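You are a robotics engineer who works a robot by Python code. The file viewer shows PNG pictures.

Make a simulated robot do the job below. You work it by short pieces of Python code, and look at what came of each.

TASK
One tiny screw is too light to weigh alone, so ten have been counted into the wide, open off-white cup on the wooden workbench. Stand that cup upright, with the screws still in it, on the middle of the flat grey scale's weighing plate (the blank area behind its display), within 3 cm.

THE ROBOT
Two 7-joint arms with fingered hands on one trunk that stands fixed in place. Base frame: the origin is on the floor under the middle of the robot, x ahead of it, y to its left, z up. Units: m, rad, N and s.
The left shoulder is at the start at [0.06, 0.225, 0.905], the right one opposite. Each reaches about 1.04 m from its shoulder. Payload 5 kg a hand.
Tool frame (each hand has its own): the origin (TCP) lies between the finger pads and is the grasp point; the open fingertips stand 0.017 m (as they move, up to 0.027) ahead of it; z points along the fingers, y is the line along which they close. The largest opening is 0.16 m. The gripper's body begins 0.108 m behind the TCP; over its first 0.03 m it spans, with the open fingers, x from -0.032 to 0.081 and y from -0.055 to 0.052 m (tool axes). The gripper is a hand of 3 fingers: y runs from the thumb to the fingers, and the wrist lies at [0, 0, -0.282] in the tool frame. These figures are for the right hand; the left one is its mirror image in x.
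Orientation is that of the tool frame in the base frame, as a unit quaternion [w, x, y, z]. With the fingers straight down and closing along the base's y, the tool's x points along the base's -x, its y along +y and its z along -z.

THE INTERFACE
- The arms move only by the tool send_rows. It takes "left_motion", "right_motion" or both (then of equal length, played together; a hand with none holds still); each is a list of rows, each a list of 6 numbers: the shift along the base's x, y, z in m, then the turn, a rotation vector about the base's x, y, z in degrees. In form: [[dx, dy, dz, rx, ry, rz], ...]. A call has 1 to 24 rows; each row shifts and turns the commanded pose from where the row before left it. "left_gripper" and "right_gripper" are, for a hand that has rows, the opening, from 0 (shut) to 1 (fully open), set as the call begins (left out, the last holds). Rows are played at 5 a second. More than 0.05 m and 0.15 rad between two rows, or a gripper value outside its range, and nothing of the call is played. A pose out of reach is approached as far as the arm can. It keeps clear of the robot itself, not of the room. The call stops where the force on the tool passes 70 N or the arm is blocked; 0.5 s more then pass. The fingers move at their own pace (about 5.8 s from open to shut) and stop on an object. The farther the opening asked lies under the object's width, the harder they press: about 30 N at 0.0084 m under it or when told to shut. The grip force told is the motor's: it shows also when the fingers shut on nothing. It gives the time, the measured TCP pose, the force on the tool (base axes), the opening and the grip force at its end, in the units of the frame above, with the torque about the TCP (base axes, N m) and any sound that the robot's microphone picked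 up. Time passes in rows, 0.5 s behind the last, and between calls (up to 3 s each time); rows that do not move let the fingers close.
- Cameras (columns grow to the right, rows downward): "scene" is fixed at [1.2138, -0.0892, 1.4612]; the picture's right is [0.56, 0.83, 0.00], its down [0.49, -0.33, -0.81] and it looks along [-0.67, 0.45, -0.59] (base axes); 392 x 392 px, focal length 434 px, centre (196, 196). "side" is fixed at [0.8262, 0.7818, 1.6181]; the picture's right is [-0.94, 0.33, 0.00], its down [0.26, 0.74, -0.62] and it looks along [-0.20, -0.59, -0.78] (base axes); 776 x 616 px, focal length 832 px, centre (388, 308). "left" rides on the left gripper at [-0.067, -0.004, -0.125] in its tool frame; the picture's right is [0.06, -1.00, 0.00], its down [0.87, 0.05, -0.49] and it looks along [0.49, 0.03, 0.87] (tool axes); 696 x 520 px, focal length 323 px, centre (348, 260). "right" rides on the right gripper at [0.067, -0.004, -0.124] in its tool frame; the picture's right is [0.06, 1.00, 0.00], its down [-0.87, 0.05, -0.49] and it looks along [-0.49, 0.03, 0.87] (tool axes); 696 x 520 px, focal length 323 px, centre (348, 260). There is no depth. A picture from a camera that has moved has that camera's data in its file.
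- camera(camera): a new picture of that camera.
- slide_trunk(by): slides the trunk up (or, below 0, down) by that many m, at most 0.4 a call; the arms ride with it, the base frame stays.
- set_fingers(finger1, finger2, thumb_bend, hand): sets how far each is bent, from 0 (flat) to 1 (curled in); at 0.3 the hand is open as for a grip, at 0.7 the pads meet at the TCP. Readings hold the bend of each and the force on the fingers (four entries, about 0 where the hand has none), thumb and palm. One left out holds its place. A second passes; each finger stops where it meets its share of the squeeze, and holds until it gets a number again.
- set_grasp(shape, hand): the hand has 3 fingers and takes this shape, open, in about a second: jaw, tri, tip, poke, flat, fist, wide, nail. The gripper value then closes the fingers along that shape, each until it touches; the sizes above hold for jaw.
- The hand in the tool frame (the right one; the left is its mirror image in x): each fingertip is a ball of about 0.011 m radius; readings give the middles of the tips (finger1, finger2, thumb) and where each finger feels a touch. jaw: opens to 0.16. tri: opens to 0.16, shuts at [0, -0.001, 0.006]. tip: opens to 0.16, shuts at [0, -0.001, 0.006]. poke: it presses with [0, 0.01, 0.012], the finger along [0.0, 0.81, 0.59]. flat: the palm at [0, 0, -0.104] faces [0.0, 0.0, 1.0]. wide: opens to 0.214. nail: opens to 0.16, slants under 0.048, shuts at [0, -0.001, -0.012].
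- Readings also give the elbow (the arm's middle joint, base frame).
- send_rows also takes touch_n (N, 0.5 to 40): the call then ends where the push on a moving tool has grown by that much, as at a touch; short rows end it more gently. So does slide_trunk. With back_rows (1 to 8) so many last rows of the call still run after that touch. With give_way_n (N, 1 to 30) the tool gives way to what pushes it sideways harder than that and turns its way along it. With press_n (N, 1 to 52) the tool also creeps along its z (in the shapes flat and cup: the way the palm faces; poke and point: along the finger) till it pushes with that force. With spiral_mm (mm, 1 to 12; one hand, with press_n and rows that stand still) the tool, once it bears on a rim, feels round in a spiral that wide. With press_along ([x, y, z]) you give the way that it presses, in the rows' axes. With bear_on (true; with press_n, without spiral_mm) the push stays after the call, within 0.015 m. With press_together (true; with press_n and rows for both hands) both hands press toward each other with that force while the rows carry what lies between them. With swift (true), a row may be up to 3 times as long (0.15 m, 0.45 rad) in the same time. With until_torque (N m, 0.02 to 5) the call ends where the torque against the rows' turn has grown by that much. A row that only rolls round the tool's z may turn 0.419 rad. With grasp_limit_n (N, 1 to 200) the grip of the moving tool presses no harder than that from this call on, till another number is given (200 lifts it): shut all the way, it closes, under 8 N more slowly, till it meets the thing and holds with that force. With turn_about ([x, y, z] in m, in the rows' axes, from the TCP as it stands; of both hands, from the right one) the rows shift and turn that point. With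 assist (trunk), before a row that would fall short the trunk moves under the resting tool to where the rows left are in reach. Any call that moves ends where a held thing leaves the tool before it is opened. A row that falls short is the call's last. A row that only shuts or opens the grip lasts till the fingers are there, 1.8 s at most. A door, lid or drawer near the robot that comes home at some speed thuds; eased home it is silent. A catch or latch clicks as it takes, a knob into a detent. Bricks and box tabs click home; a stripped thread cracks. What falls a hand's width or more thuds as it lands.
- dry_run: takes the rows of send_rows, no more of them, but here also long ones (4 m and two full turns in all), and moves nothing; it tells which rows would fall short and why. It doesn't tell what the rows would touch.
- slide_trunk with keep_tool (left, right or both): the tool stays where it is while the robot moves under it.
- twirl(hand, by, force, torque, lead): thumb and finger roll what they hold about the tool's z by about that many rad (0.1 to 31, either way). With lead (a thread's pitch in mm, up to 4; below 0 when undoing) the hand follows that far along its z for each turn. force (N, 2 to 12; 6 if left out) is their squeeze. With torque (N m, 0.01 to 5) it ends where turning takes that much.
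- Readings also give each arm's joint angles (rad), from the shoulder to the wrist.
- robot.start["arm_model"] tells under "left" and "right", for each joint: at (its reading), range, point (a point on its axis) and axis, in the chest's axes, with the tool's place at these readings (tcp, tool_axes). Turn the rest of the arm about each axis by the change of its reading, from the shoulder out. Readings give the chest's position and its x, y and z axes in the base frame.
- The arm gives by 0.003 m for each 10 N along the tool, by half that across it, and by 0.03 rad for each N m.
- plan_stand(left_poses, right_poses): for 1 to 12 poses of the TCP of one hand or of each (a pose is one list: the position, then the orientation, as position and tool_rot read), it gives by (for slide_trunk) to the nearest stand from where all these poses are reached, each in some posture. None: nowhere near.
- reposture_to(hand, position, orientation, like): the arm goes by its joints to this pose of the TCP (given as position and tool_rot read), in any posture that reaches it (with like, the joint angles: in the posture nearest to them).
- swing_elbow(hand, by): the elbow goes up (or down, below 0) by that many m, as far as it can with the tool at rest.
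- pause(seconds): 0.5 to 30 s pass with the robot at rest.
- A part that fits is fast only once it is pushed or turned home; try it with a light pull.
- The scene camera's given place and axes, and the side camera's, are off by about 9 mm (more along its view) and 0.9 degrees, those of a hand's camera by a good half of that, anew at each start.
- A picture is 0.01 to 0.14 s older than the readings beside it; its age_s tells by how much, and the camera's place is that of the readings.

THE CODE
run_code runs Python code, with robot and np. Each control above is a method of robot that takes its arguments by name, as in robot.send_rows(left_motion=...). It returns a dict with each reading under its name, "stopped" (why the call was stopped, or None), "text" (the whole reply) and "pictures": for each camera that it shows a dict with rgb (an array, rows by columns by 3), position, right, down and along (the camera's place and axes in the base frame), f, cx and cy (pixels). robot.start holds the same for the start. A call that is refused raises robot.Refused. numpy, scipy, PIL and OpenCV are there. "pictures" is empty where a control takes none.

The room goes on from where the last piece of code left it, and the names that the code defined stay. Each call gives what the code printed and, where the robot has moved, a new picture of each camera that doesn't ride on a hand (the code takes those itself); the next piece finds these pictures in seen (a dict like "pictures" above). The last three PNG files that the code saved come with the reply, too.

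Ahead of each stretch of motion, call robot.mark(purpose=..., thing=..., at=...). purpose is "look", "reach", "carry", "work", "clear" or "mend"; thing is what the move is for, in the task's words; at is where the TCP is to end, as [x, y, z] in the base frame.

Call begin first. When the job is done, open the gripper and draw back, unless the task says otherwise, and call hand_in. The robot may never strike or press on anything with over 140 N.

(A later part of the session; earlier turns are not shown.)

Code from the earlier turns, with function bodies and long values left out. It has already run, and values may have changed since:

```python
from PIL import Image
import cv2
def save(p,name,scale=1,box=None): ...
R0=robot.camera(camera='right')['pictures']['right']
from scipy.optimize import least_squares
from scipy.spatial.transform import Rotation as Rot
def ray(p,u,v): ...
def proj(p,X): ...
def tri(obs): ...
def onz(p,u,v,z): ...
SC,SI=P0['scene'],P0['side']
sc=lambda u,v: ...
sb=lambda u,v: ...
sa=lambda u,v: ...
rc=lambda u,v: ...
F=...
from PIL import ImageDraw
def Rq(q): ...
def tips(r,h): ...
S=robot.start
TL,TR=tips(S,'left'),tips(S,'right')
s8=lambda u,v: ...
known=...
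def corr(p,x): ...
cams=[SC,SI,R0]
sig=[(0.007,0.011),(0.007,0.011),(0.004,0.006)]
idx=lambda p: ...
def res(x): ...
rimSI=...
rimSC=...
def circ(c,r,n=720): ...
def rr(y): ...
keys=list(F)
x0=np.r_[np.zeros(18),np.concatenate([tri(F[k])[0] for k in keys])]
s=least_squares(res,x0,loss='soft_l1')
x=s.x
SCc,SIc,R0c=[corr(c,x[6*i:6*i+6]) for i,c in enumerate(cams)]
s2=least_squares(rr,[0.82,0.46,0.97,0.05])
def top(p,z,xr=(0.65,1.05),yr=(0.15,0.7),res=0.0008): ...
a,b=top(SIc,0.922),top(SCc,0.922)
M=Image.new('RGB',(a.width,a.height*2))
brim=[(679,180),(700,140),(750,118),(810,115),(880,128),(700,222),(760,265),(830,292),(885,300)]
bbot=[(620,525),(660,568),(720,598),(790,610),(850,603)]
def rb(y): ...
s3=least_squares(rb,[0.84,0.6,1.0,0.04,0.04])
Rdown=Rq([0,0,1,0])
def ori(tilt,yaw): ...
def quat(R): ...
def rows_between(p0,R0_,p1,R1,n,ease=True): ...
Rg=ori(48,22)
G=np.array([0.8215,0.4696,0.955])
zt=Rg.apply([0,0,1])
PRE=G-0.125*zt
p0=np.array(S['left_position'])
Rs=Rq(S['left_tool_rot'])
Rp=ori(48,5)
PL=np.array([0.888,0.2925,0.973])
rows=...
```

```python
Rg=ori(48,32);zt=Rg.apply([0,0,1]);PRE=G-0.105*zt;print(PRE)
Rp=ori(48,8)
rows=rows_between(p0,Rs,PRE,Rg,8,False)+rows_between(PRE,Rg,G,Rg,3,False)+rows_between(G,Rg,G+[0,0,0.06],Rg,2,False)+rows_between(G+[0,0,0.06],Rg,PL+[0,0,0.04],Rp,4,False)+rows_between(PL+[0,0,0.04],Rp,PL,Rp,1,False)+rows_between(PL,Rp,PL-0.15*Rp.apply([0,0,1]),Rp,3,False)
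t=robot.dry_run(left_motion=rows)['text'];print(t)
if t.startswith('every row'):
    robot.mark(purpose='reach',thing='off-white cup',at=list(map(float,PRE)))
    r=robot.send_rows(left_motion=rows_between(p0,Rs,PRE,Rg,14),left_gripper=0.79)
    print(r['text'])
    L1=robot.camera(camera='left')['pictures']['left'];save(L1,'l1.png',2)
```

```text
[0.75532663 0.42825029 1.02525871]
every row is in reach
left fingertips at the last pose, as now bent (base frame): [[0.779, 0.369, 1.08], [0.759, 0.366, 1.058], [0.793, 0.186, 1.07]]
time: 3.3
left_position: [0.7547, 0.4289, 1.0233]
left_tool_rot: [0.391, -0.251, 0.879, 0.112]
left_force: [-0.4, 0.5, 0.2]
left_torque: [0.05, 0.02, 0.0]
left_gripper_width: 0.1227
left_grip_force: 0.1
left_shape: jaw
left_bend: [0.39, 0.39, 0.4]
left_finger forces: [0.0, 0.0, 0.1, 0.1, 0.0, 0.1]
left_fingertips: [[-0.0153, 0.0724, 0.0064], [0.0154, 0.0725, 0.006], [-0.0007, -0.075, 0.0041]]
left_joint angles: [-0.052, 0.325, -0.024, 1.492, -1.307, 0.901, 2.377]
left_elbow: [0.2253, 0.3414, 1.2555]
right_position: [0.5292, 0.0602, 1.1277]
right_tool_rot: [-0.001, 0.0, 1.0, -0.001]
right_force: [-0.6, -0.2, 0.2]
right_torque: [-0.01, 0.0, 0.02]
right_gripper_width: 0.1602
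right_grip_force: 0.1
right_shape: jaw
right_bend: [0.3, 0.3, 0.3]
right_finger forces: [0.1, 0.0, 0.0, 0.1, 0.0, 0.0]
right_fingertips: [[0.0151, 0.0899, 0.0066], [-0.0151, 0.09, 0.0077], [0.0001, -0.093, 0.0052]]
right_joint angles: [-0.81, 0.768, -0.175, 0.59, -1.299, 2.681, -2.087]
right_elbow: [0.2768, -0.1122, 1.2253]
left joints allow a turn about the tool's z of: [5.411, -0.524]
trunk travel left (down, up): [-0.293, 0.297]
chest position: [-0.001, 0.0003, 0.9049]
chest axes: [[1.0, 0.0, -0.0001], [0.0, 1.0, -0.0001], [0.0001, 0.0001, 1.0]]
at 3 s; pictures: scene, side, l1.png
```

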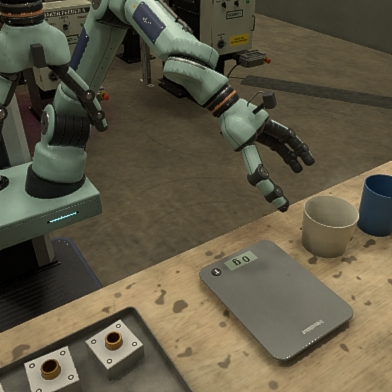

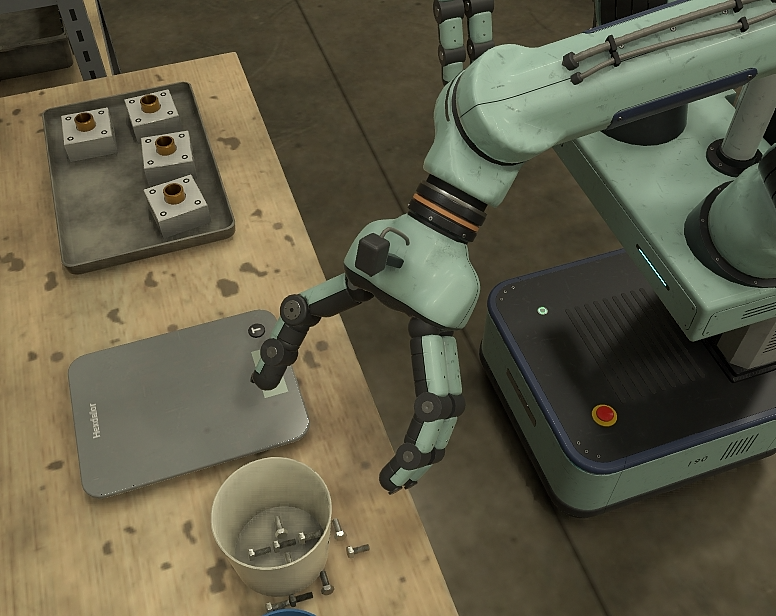

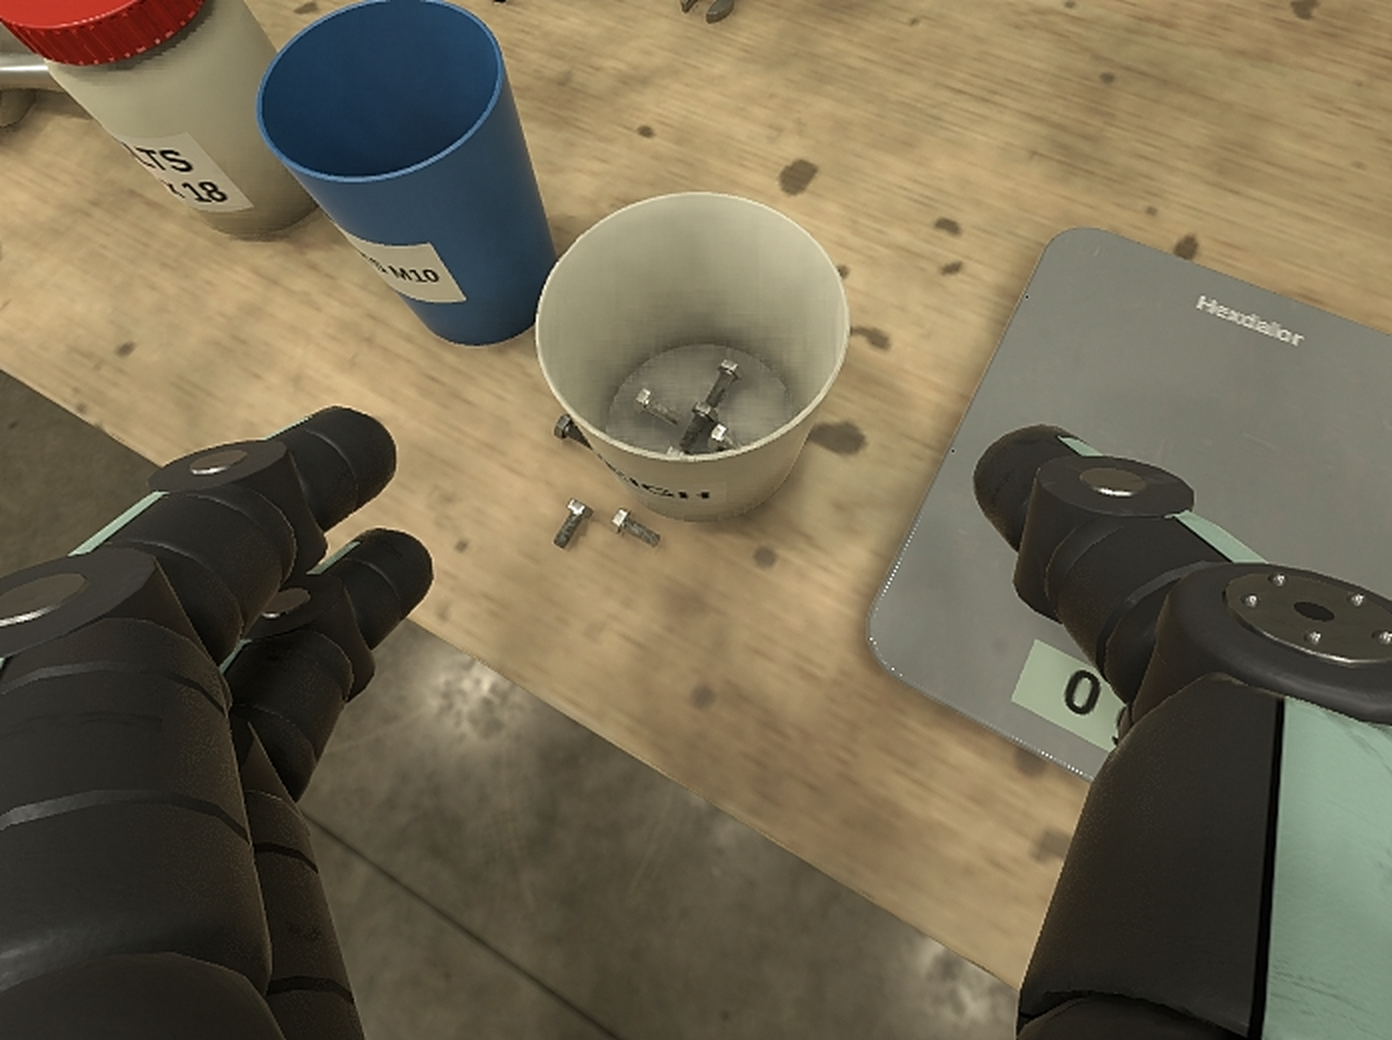

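```python
rimL=[(700,193),(780,213),(835,270),(848,325),(825,390),(770,440),(690,458),(610,440),(555,390),(538,325),(560,262),(620,211)]
def rl(y,z): return [np.linalg.norm(onz(L1,u/2,v/2,z)[:2]-y[:2])-y[2] for u,v in rimL]
for z in (0.975,0.982,0.989):
    q=least_squares(rl,[0.82,0.47,0.05],args=(z,));print(z,q.x.round(4),np.abs(q.fun).max().round(4))
print('disp3',onz(L1,1037/2,640/2,0.921),'disp4',onz(L1,1011/2,703/2,0.921),'logo',onz(L1,1250/2,320/2,0.921))
save(L1,'a.png',6,(260,90,440,280))
TL1=tips(r,'left');tiles=[]
for pc,p in ((SCc,seen['scene']),(SIc,seen['side']),(L1,L1)):
    for X in TL1:
        uv=proj(pc,X);rad=0.011*pc['f']/((X-pc['position'])@pc['along'])
        h=20 if pc is SCc else 40
        box=(int(uv[0])-h,int(uv[1])-h,int(uv[0])+h,int(uv[1])+h);s=320/(2*h)
        im=Image.fromarray(p['rgb']).crop(box).resize((320,320),Image.LANCZOS).point(lambda x:min(255,int(255*(x/255)**0.6)))
        d=ImageDraw.Draw(im);c=(uv-box[:2])*s
        d.ellipse([c[0]-rad*s,c[1]-rad*s,c[0]+rad*s,c[1]+rad*s],outline='red');tiles.append(im)
M=Image.new('RGB',(960,960))
for i,t in enumerate(tiles): M.paste(t,(320*(i%3),320*(i//3)))
M.save('b.png')
```

```text
0.975 [0.8258 0.4718 0.0508] 0.0005
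0.982 [0.8215 0.469  0.0488] 0.0005
0.989 [0.8172 0.4662 0.0468] 0.0005
disp3 [0.79803529 0.32020066 0.921     ] disp4 [0.77359488 0.32036045 0.921     ] logo [0.96162016 0.29115853 0.921     ]
at 3 s; pictures: a.png, b.png
```

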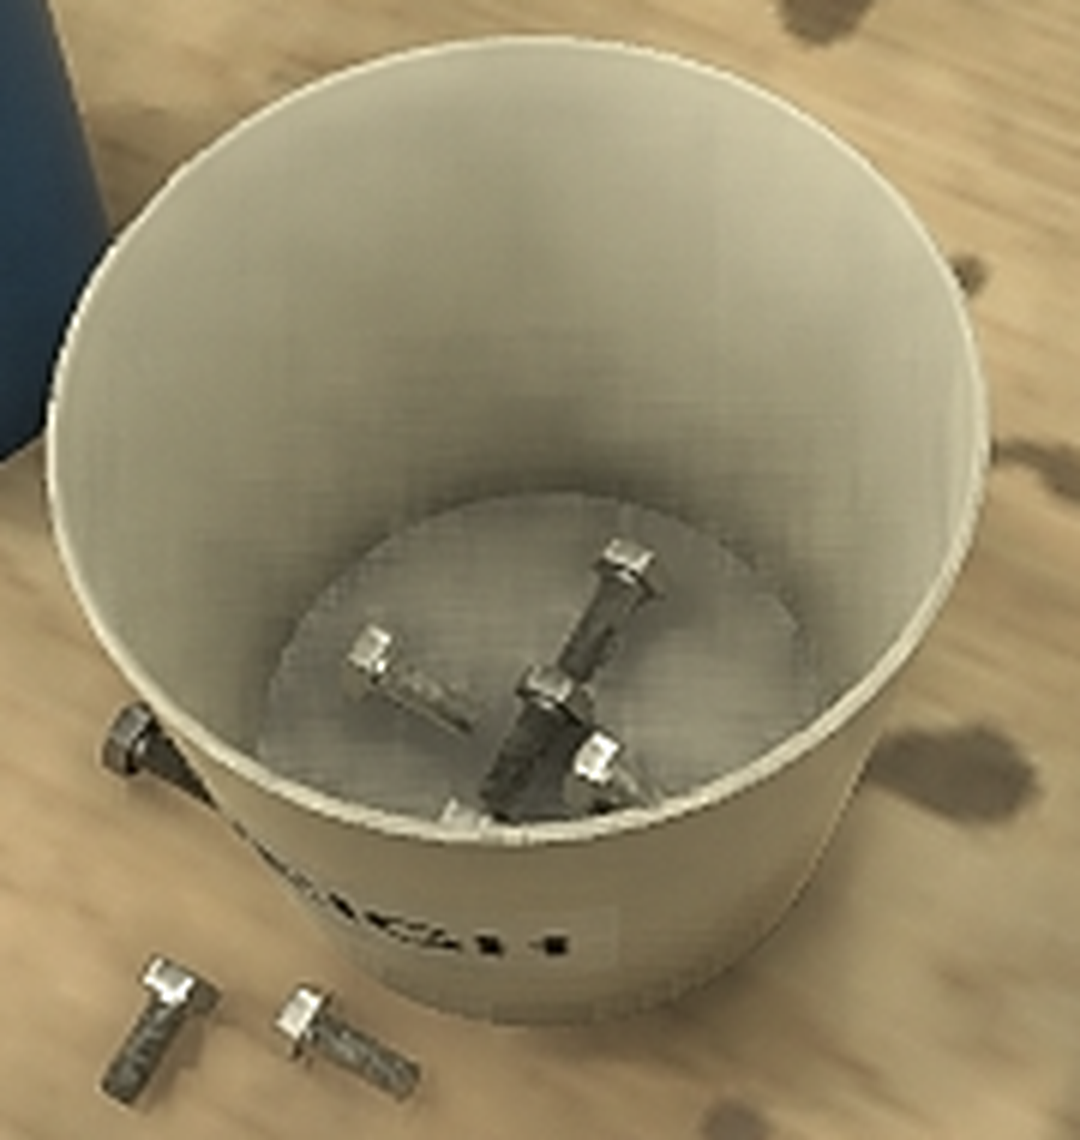

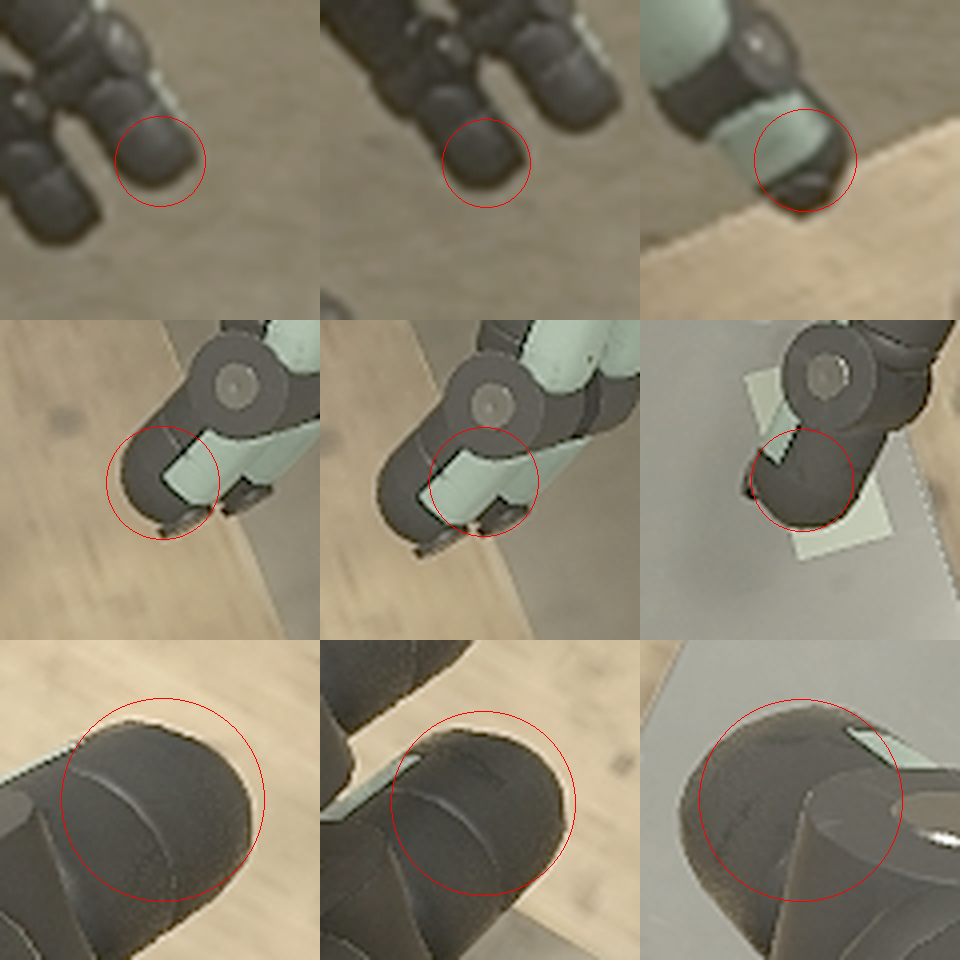

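```python
G1=np.array([0.8215,0.4695,0.956])-0.005*zt
robot.mark(purpose='reach',thing='off-white cup',at=list(map(float,G1)))
r=robot.send_rows(left_motion=rows_between(PRE,Rg,G1,Rg,8))
def brief(r):
    for k in ('stopped','time','left_position','left_tool_rot','left_force','left_torque','left_gripper_width','left_grip_force','left_finger forces','left_fingertips','left_joint angles'): print(k,r.get(k))
    for l in r['text'].split('\n'):
        if 'sound' in l or 'touch' in l or 'mean' in l: print(l)
brief(r);print(G1)
L2=robot.camera(camera='left')['pictures']['left'];save(L2,'l2.png',2)
```

```text
stopped None
time 5.2
left_position [0.8185, 0.468, 0.9597]
left_tool_rot [0.391, -0.251, 0.879, 0.112]
left_force [0.9, -0.2, 0.8]
left_torque [-0.01, 0.0, -0.03]
left_gripper_width 0.1227
left_grip_force 0.1
left_finger forces [0.0, 0.1, 0.1, 0.1, 0.0, 0.0]
left_fingertips [[-0.0153, 0.0724, 0.0064], [0.0154, 0.0725, 0.006], [-0.0007, -0.075, 0.0041]]
left_joint angles [0.047, 0.511, -0.038, 1.33, -1.255, 0.771, 2.37]
[0.81834889 0.46753097 0.95934565]
at 5 s; pictures: scene, side, l2.png
```

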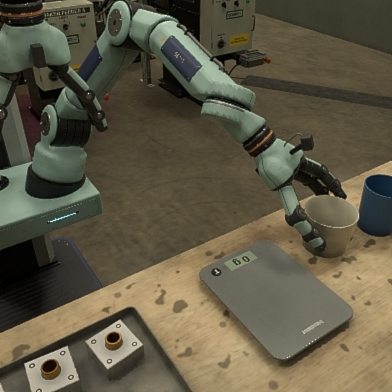

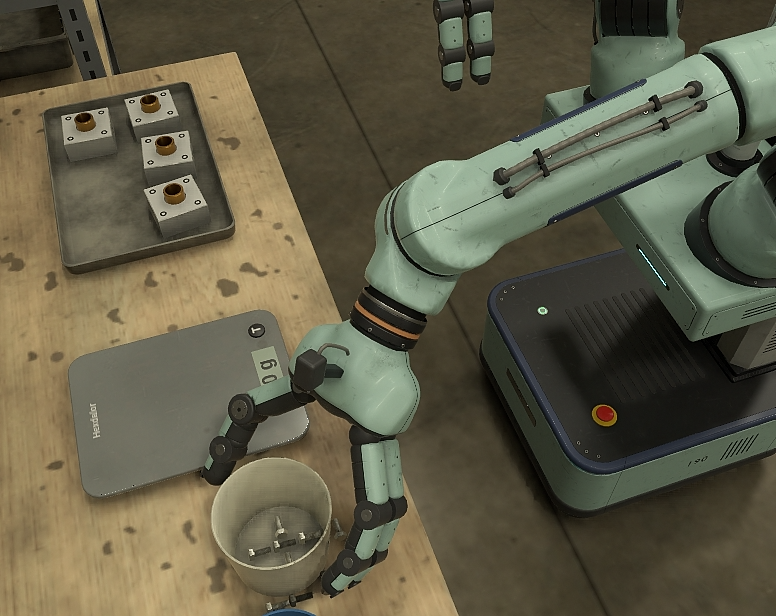

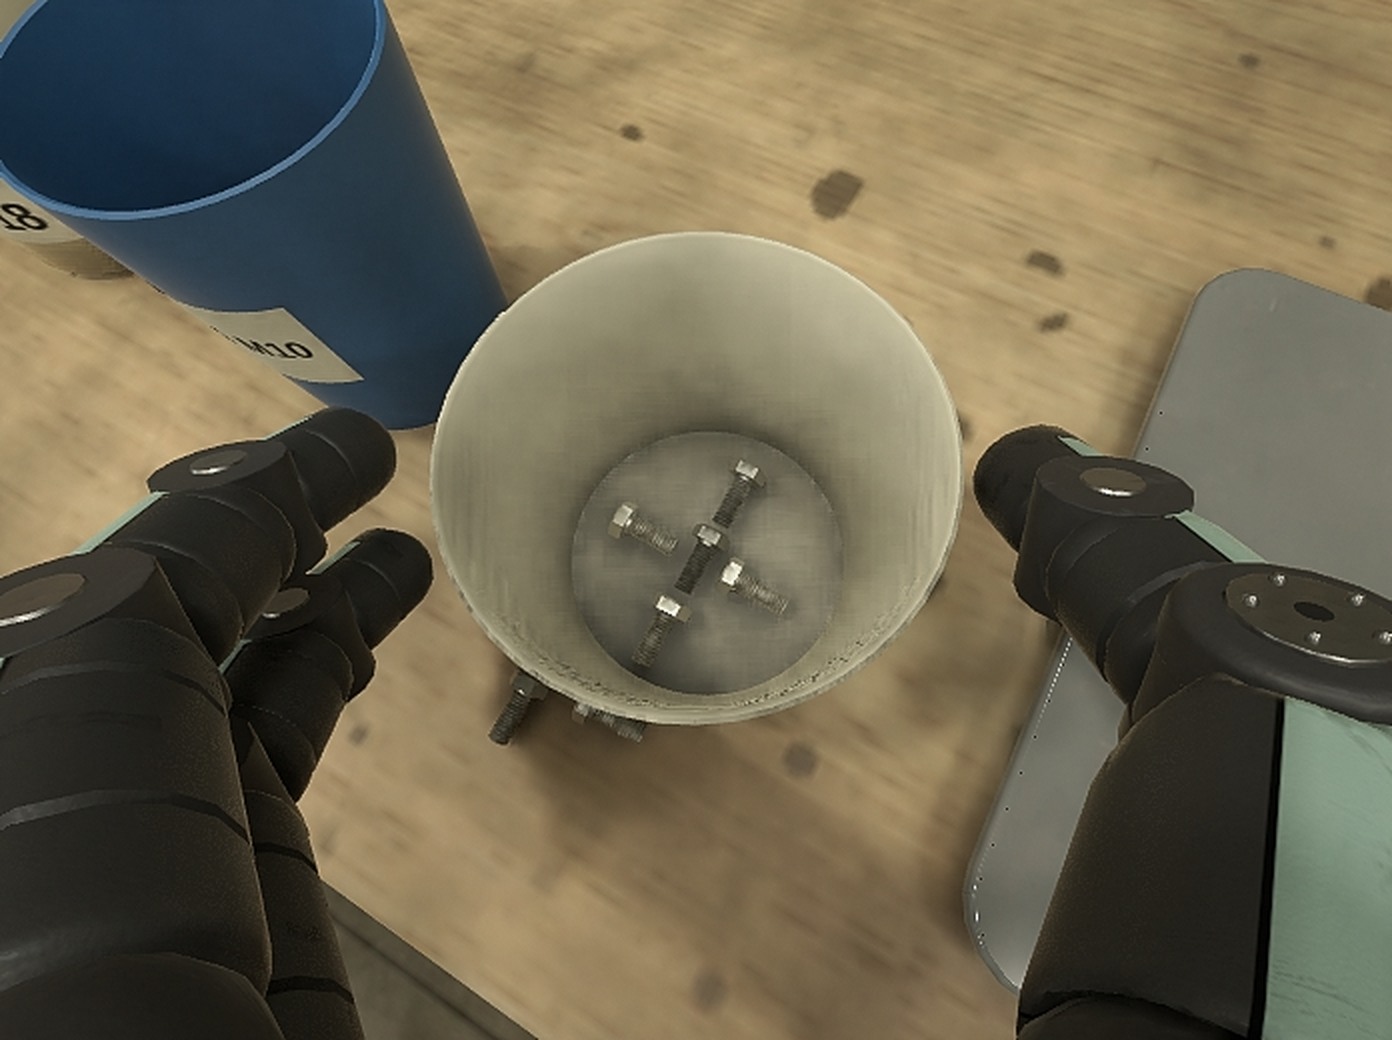

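```python
r=robot.send_rows(left_motion=[[0]*6],left_gripper=0.0,grasp_limit_n=9)
brief(r)
L3=robot.camera(camera='left')['pictures']['left'];save(L3,'l3.png',2)
```

```text
stopped None
time 7.5
left_position [0.8185, 0.4676, 0.9594]
left_tool_rot [0.39, -0.25, 0.879, 0.111]
left_force [0.2, 0.6, 0.0]
left_torque [-0.02, 0.05, -0.01]
left_gripper_width 0.0876
left_grip_force 9.2
left_finger forces [4.6, 4.4, 0.0, 0.0, 8.8, 0.0]
left_fingertips [[-0.0147, 0.0536, 0.0058], [0.0146, 0.0499, 0.006], [0.0005, -0.0603, 0.0047]]
left_joint angles [0.047, 0.511, -0.038, 1.332, -1.257, 0.771, 2.372]
left_mean force: [-0.08, -0.17, 0.02]
left_touch: [[-0.0145, 0.0455, 0.0037], [0.0135, 0.0418, 0.0072], [0.0006, -0.0508, 0.0017]]
right_mean force: [0.07, 0.06, 0.01]
at 8 s; pictures: scene, side, l3.png
```

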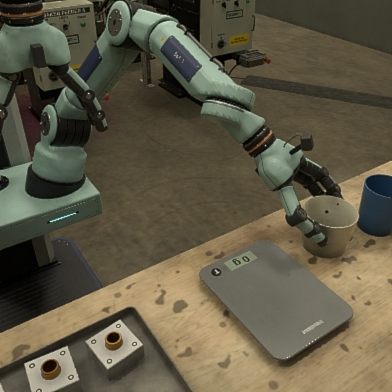

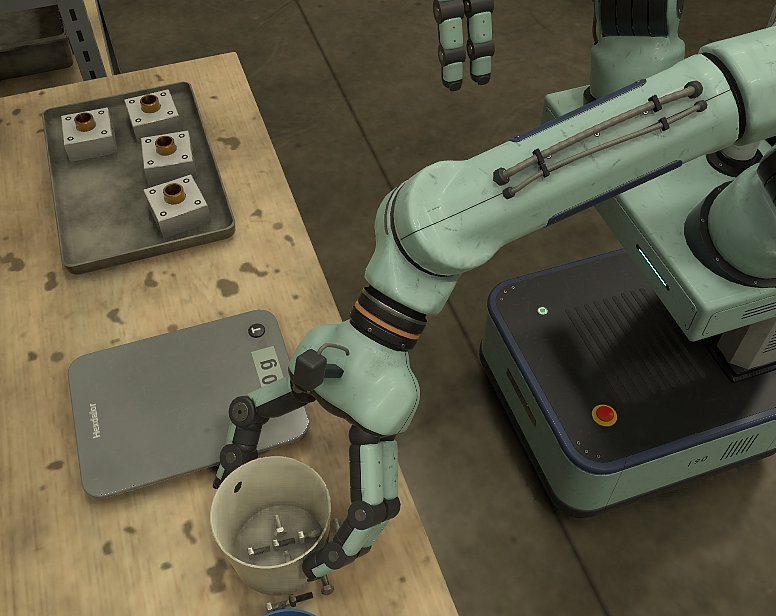

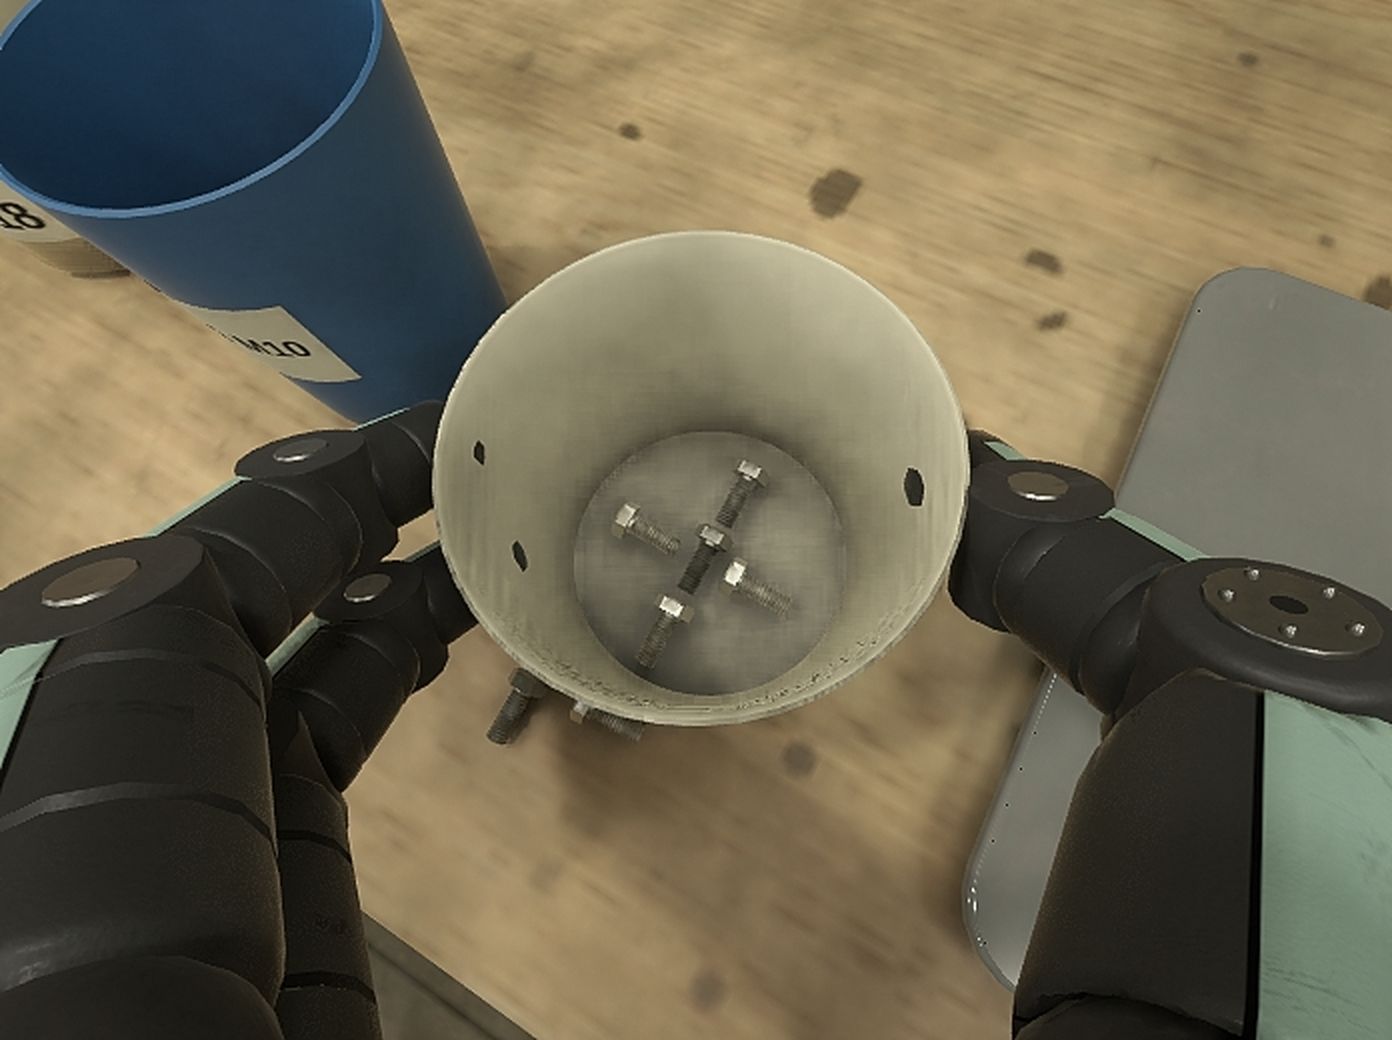

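```python
def bez(pts,Ra,Rb,n,rot_from=0.0,rot_to=1.0):
    from math import comb
    pts=np.array(pts,float);m=len(pts)-1;u=np.linspace(0,1,400)
    C=sum(comb(m,i)*(u**i*(1-u)**(m-i))[:,None]*pts[i] for i in range(m+1))
    L=np.r_[0,np.cumsum(np.linalg.norm(np.diff(C,axis=0),axis=1))];L/=L[-1]
    s=(1-np.cos(np.pi*np.linspace(0,1,n+1)))/2
    Pp=np.stack([np.interp(s,L,C[:,k]) for k in range(3)],1)
    w=np.clip((s-rot_from)/(rot_to-rot_from),0,1)
    rv=(Rb*Ra.inv()).as_rotvec(degrees=True)
    return [list(map(float,np.r_[d,rv*e])) for d,e in zip(np.diff(Pp,axis=0),np.diff(w))],Pp
off=np.array([0,-0.002,0.005])
Rp=ori(48,12)
PLT=np.array([0.887,0.292,0.956+0.018])-Rp.apply(off)
ABV=PLT+[0,0,0.012]
rows,Pp=bez([G1,G1+[0,0,0.085],ABV+[0,0,0.065],ABV],Rg,Rp,16,0.12,0.95)
print((Pp-G1).round(3))
t=robot.dry_run(left_motion=rows)['text'];print(t)
if t.startswith('every row'):
    robot.mark(purpose='carry',thing='off-white cup',at=list(map(float,PLT)))
    r=robot.send_rows(left_motion=rows);brief(r);print(ABV)
    L4=robot.camera(camera='left')['pictures']['left'];save(L4,'l4.png',2)
```

```text
[[ 0.     0.     0.   ]
 [ 0.    -0.     0.002]
 [ 0.    -0.001  0.009]
 [ 0.001 -0.003  0.02 ]
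 [ 0.004 -0.01   0.033]
 [ 0.008 -0.022  0.046]
 [ 0.014 -0.039  0.057]
 [ 0.022 -0.059  0.065]
 [ 0.03  -0.08   0.07 ]
 [ 0.038 -0.102  0.072]
 [ 0.046 -0.123  0.071]
 [ 0.053 -0.142  0.066]
 [ 0.059 -0.158  0.059]
 [ 0.062 -0.168  0.049]
 [ 0.064 -0.173  0.039]
 [ 0.065 -0.174  0.032]
 [ 0.065 -0.174  0.03 ]]
every row is in reach
left fingertips at the last pose, as now bent (base frame): [[0.885, 0.348, 0.996], [0.866, 0.341, 0.974], [0.898, 0.236, 0.985]]
stopped None
time 11.1
left_position [0.8818, 0.2933, 0.9897]
left_tool_rot [0.404, -0.096, 0.908, 0.043]
left_force [0.1, -0.6, -0.6]
left_torque [-0.02, 0.02, -0.02]
left_gripper_width 0.0873
left_grip_force 9.3
left_finger forces [4.7, 4.7, 0.0, 0.0, 9.7, 0.0]
left_fingertips [[-0.0147, 0.0536, 0.0058], [0.0146, 0.0499, 0.006], [0.0005, -0.0603, 0.0047]]
left_joint angles [-0.044, 0.628, 0.124, 1.164, -1.147, 0.812, 2.066]
left_touch: [[-0.0148, 0.0449, 0.0045], [0.0137, 0.0419, 0.0075], [-0.0002, -0.0516, 0.0022]]
[0.88294965 0.29318375 0.98934565]
at 11 s; pictures: scene, side, l4.png
```

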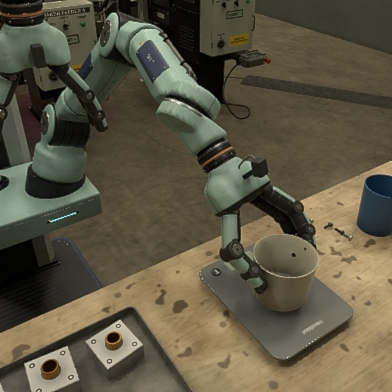

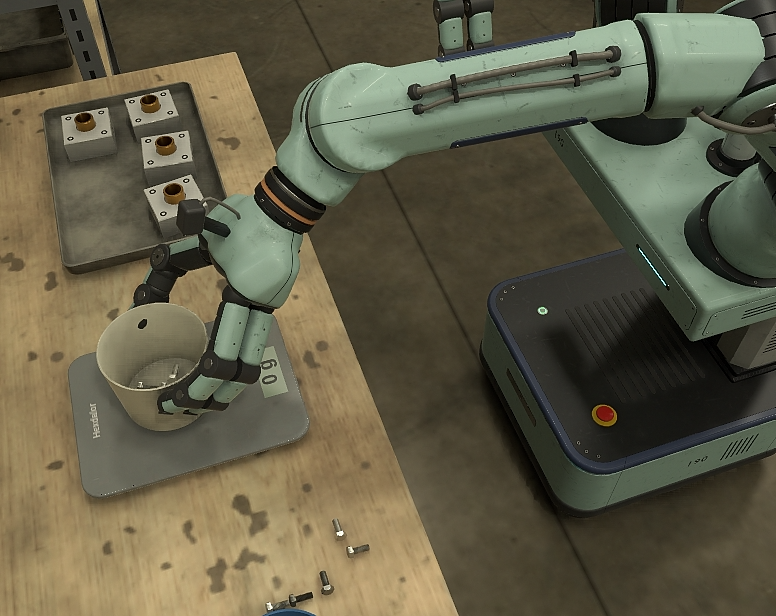

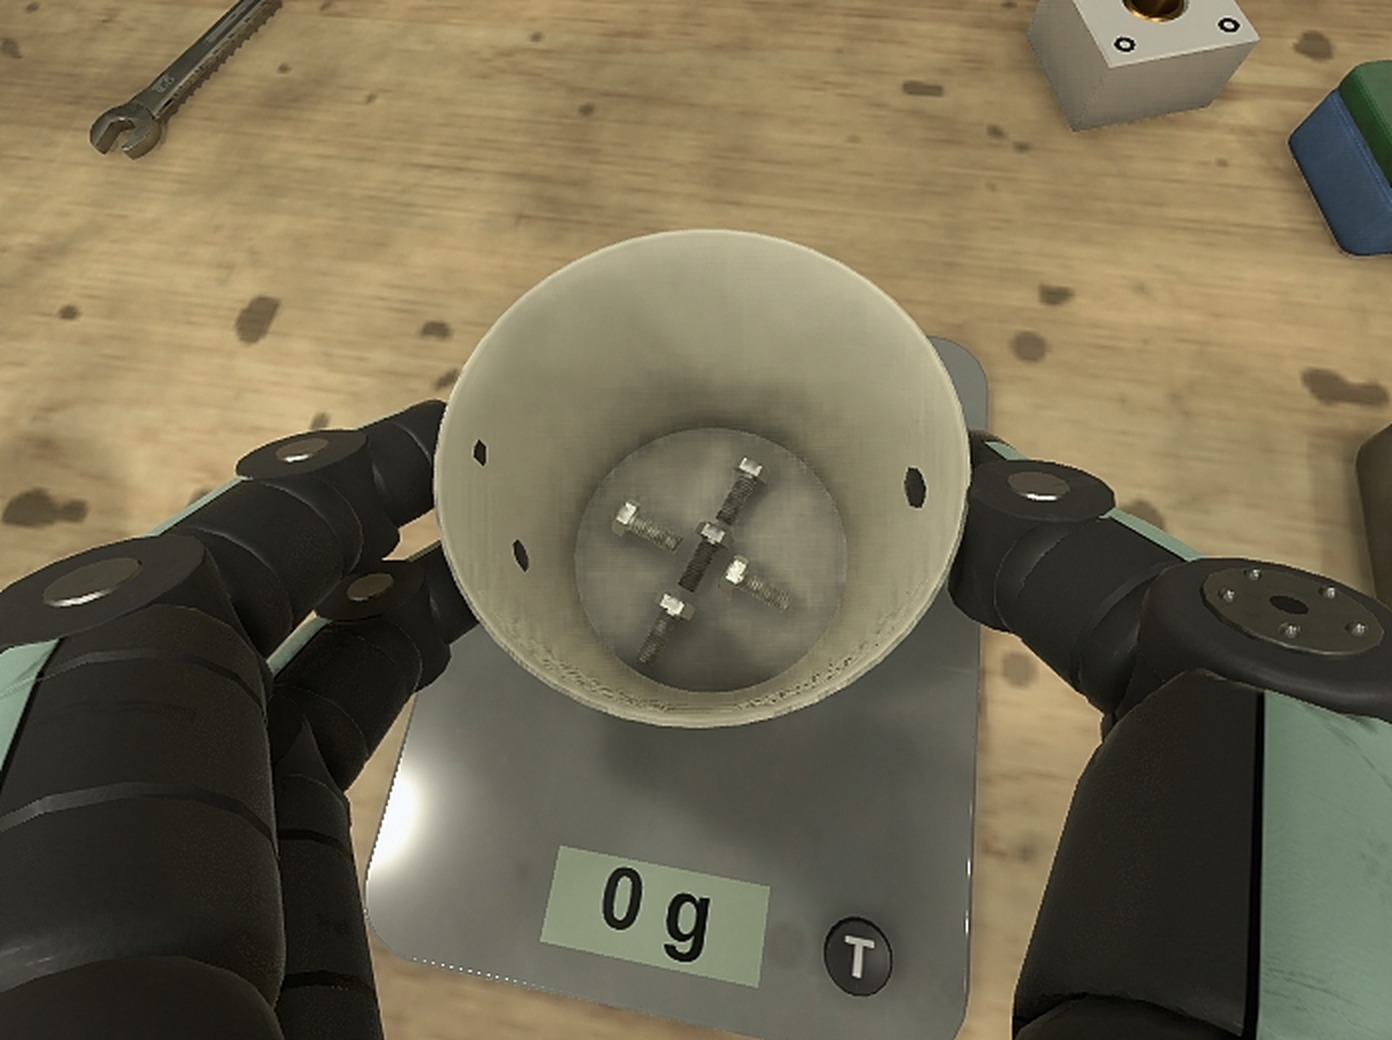

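```python
rows=[[0,0,-d,0,0,0] for d in (0.004,0.003,0.002,0.0015,0.001,0.001,0.0007)]
r=robot.send_rows(left_motion=rows,touch_n=2.5);brief(r)
L5=robot.camera(camera='left')['pictures']['left'];save(L5,'l5.png',2)
```

```text
stopped stopped in row 7 (left hand): the force on the tool changed by as much as was asked; the commanded pose now lies on the row's line, as far along as the tool got
time 13.2
left_position [0.8821, 0.2947, 0.9765]
left_tool_rot [0.404, -0.097, 0.908, 0.044]
left_force [0.4, -0.6, 0.7]
left_torque [0.04, 0.03, 0.0]
left_gripper_width 0.0873
left_grip_force 9.1
left_finger forces [4.8, 4.8, 0.0, 0.0, 9.7, 0.1]
left_fingertips [[-0.0147, 0.0536, 0.0058], [0.0146, 0.0499, 0.006], [0.0005, -0.0603, 0.0047]]
left_joint angles [-0.019, 0.634, 0.154, 1.187, -1.185, 0.796, 2.105]
left_touch: [[-0.0132, 0.0459, 0.0033], [0.0133, 0.0423, 0.0071], [-0.0008, -0.0512, 0.0023]]
at 13 s; pictures: scene, side, l5.png
```

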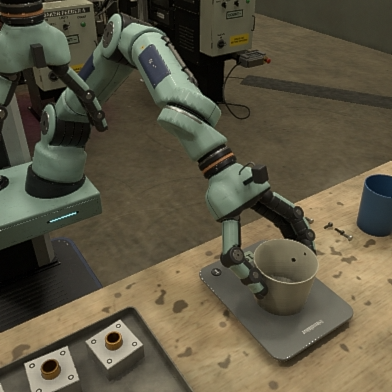

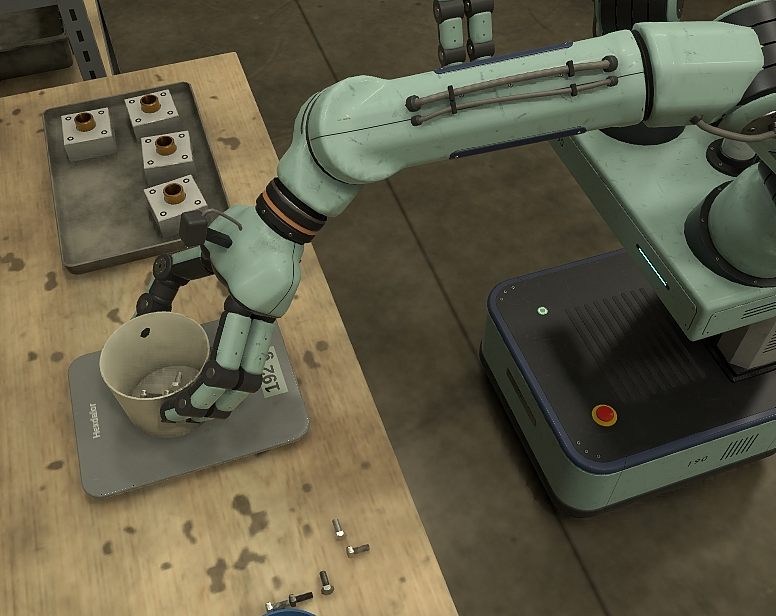

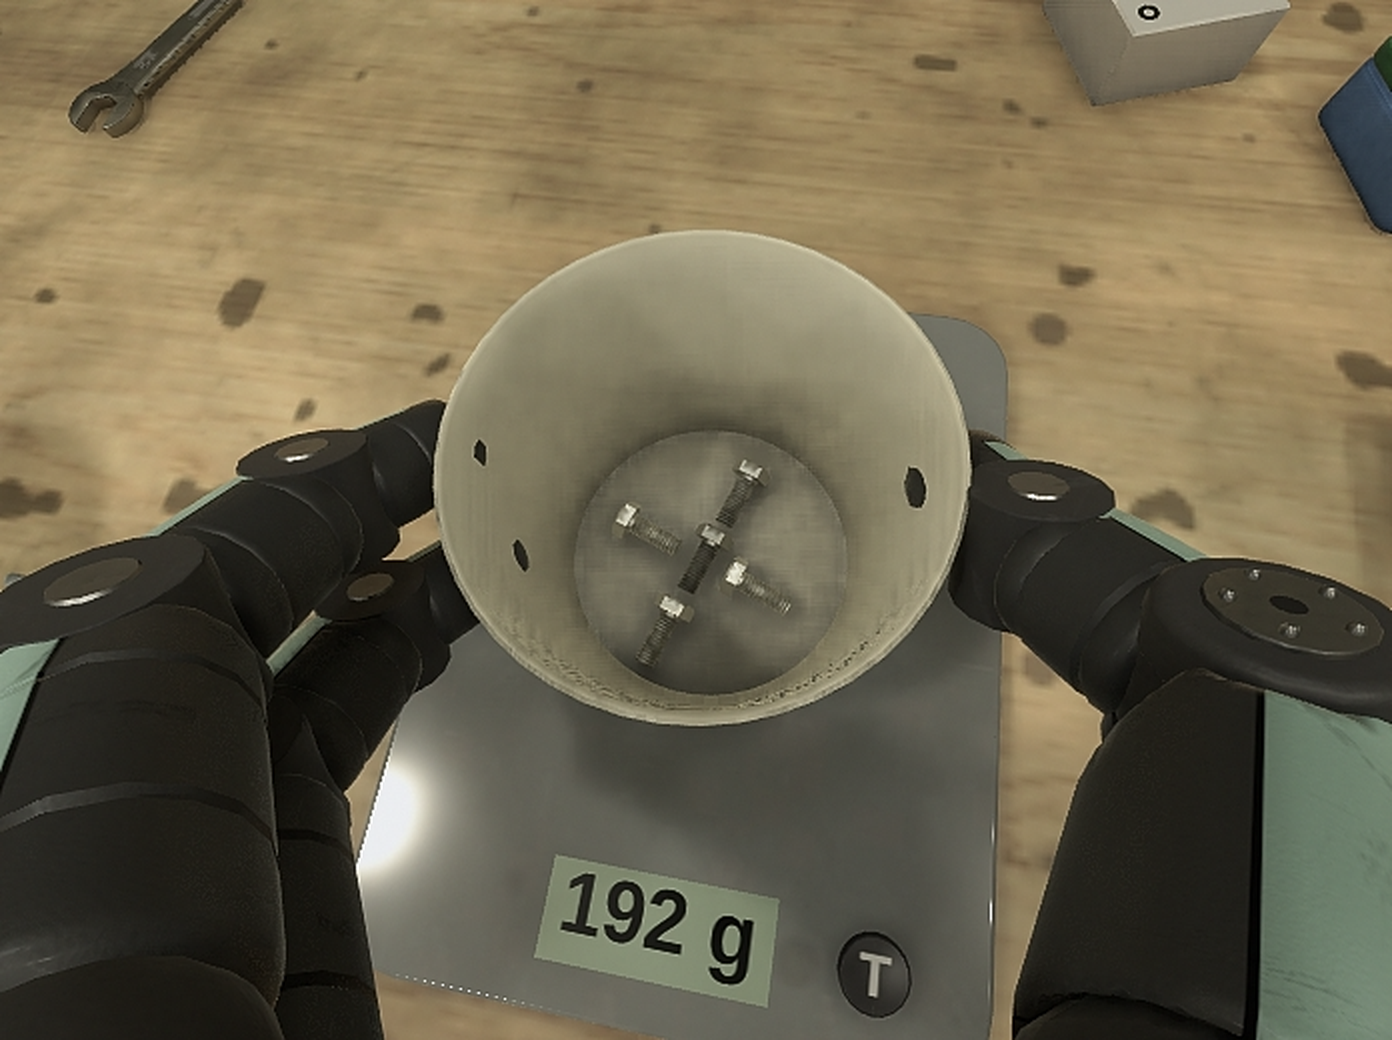

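```python
pc=np.array(r['left_position']);OUT=pc-0.15*Rp.apply([0,0,1])
robot.mark(purpose='clear',thing='off-white cup',at=list(map(float,OUT)))
r=robot.send_rows(left_motion=[[0]*6],left_gripper=0.8);brief(r)
if r['left_gripper_width']>0.112 and not r['stopped']:
    r=robot.send_rows(left_motion=rows_between(pc,Rp,OUT,Rp,8));brief(r)
L6=robot.camera(camera='left')['pictures']['left'];save(L6,'l6.png',2)
```

```text
stopped None
time 15.0
left_position [0.8823, 0.2948, 0.9763]
left_tool_rot [0.404, -0.097, 0.908, 0.043]
left_force [1.1, 0.1, -0.5]
left_torque [-0.01, 0.0, -0.03]
left_gripper_width 0.1278
left_grip_force 0.1
left_finger forces [0.1, 0.0, 0.0, 0.0, 0.0, 0.1]
left_fingertips [[-0.0151, 0.0743, 0.0074], [0.0157, 0.0736, 0.0072], [0.0001, -0.0762, 0.0051]]
left_joint angles [-0.017, 0.634, 0.154, 1.189, -1.185, 0.794, 2.107]
left_mean force: [0.02, -0.08, 0.66]
right_mean force: [0.02, 0.18, -0.19]
stopped None
time 17.0
left_position [0.7731, 0.2706, 1.0778]
left_tool_rot [0.405, -0.096, 0.908, 0.042]
left_force [-0.5, 0.6, 0.6]
left_torque [0.0, -0.02, -0.01]
left_gripper_width 0.1279
left_grip_force 0.0
left_finger forces [0.0, 0.1, 0.0, 0.0, 0.0, 0.0]
left_fingertips [[-0.0151, 0.0743, 0.0074], [0.0157, 0.0736, 0.0072], [0.0001, -0.0762, 0.0051]]
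left_joint angles [-0.127, 0.335, 0.148, 1.424, -1.185, 0.937, 2.1]
at 17 s; pictures: scene, side, l6.png
```

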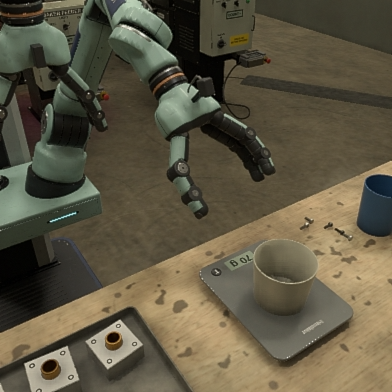

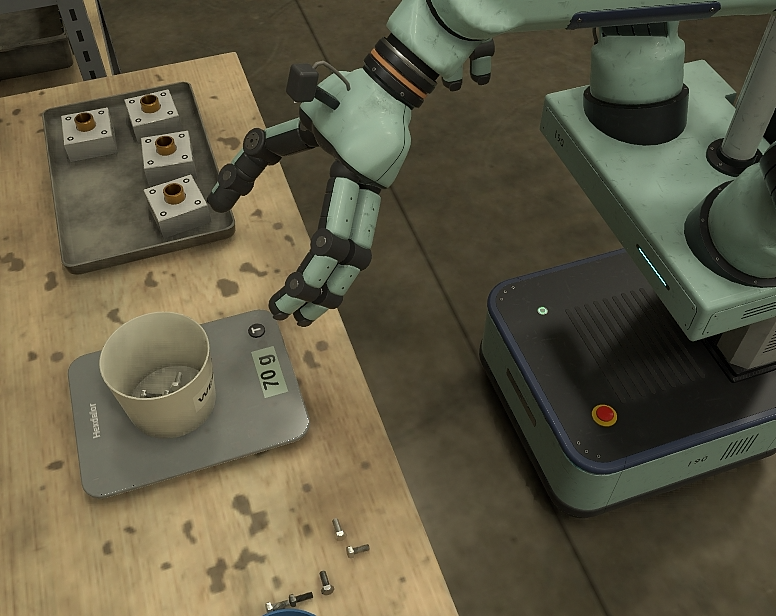

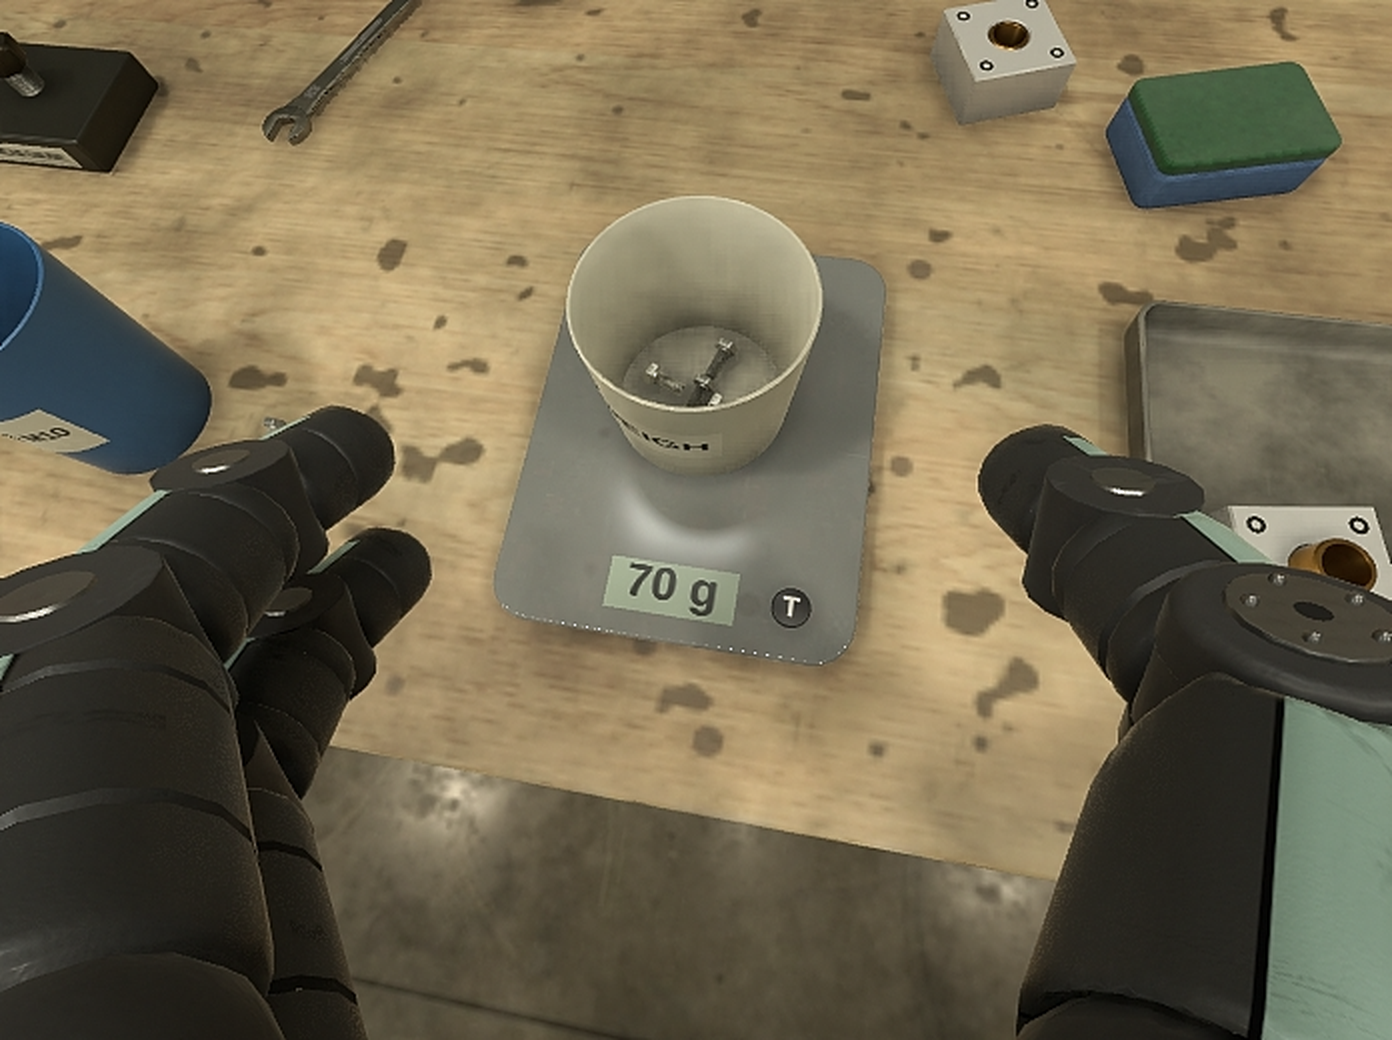

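```python
rimE=[(700,197),(770,214),(812,255),(822,300),(805,358),(755,398),(690,409),(625,392),(580,350),(568,300),(588,248),(635,211)]
q=least_squares(lambda y:[np.linalg.norm(onz(L6,u/2,v/2,1.0)[:2]-y[:2])-y[2] for u,v in rimE],[0.88,0.29,0.05]);print('cup',q.x.round(4),np.abs(q.fun).max().round(4))
print('far edge',onz(L6,835/2,257/2,0.921),'display back',onz(L6,675/2,564/2,0.921),'left',onz(L6,520/2,480/2,0.921),'right',onz(L6,868/2,490/2,0.921))
print('offset from plate middle',np.linalg.norm(q.x[:2]-[0.888,0.2925]))
a=Image.fromarray(seen['side']['rgb']);d=ImageDraw.Draw(a)
for c,rad in (([q.x[0],q.x[1],1.0],0.0488),([0.888,0.2925,0.921],0.042)):
    d.line([tuple(p) for p in proj(SIc,circ(c,rad,90))],fill='red')
a.crop((0,250,460,616)).resize((1150,915),Image.LANCZOS).save('a.png')
df=np.abs(seen['side']['rgb'].astype(int)-SI['rgb']).astype(np.uint8);Image.fromarray(np.clip(df.astype(int)*3,0,255).astype(np.uint8)).save('b.png')
```

```text
cup [0.8845 0.2947 0.0494] 0.0007
far edge [0.97888149 0.23767489 0.921     ] display back [0.79704644 0.29307011 0.921     ] left [0.82699554 0.375708   0.921     ] right [0.84682319 0.20888048 0.921     ]
offset from plate middle 0.004125784442470917
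at 17 s; pictures: a.png, b.png
```

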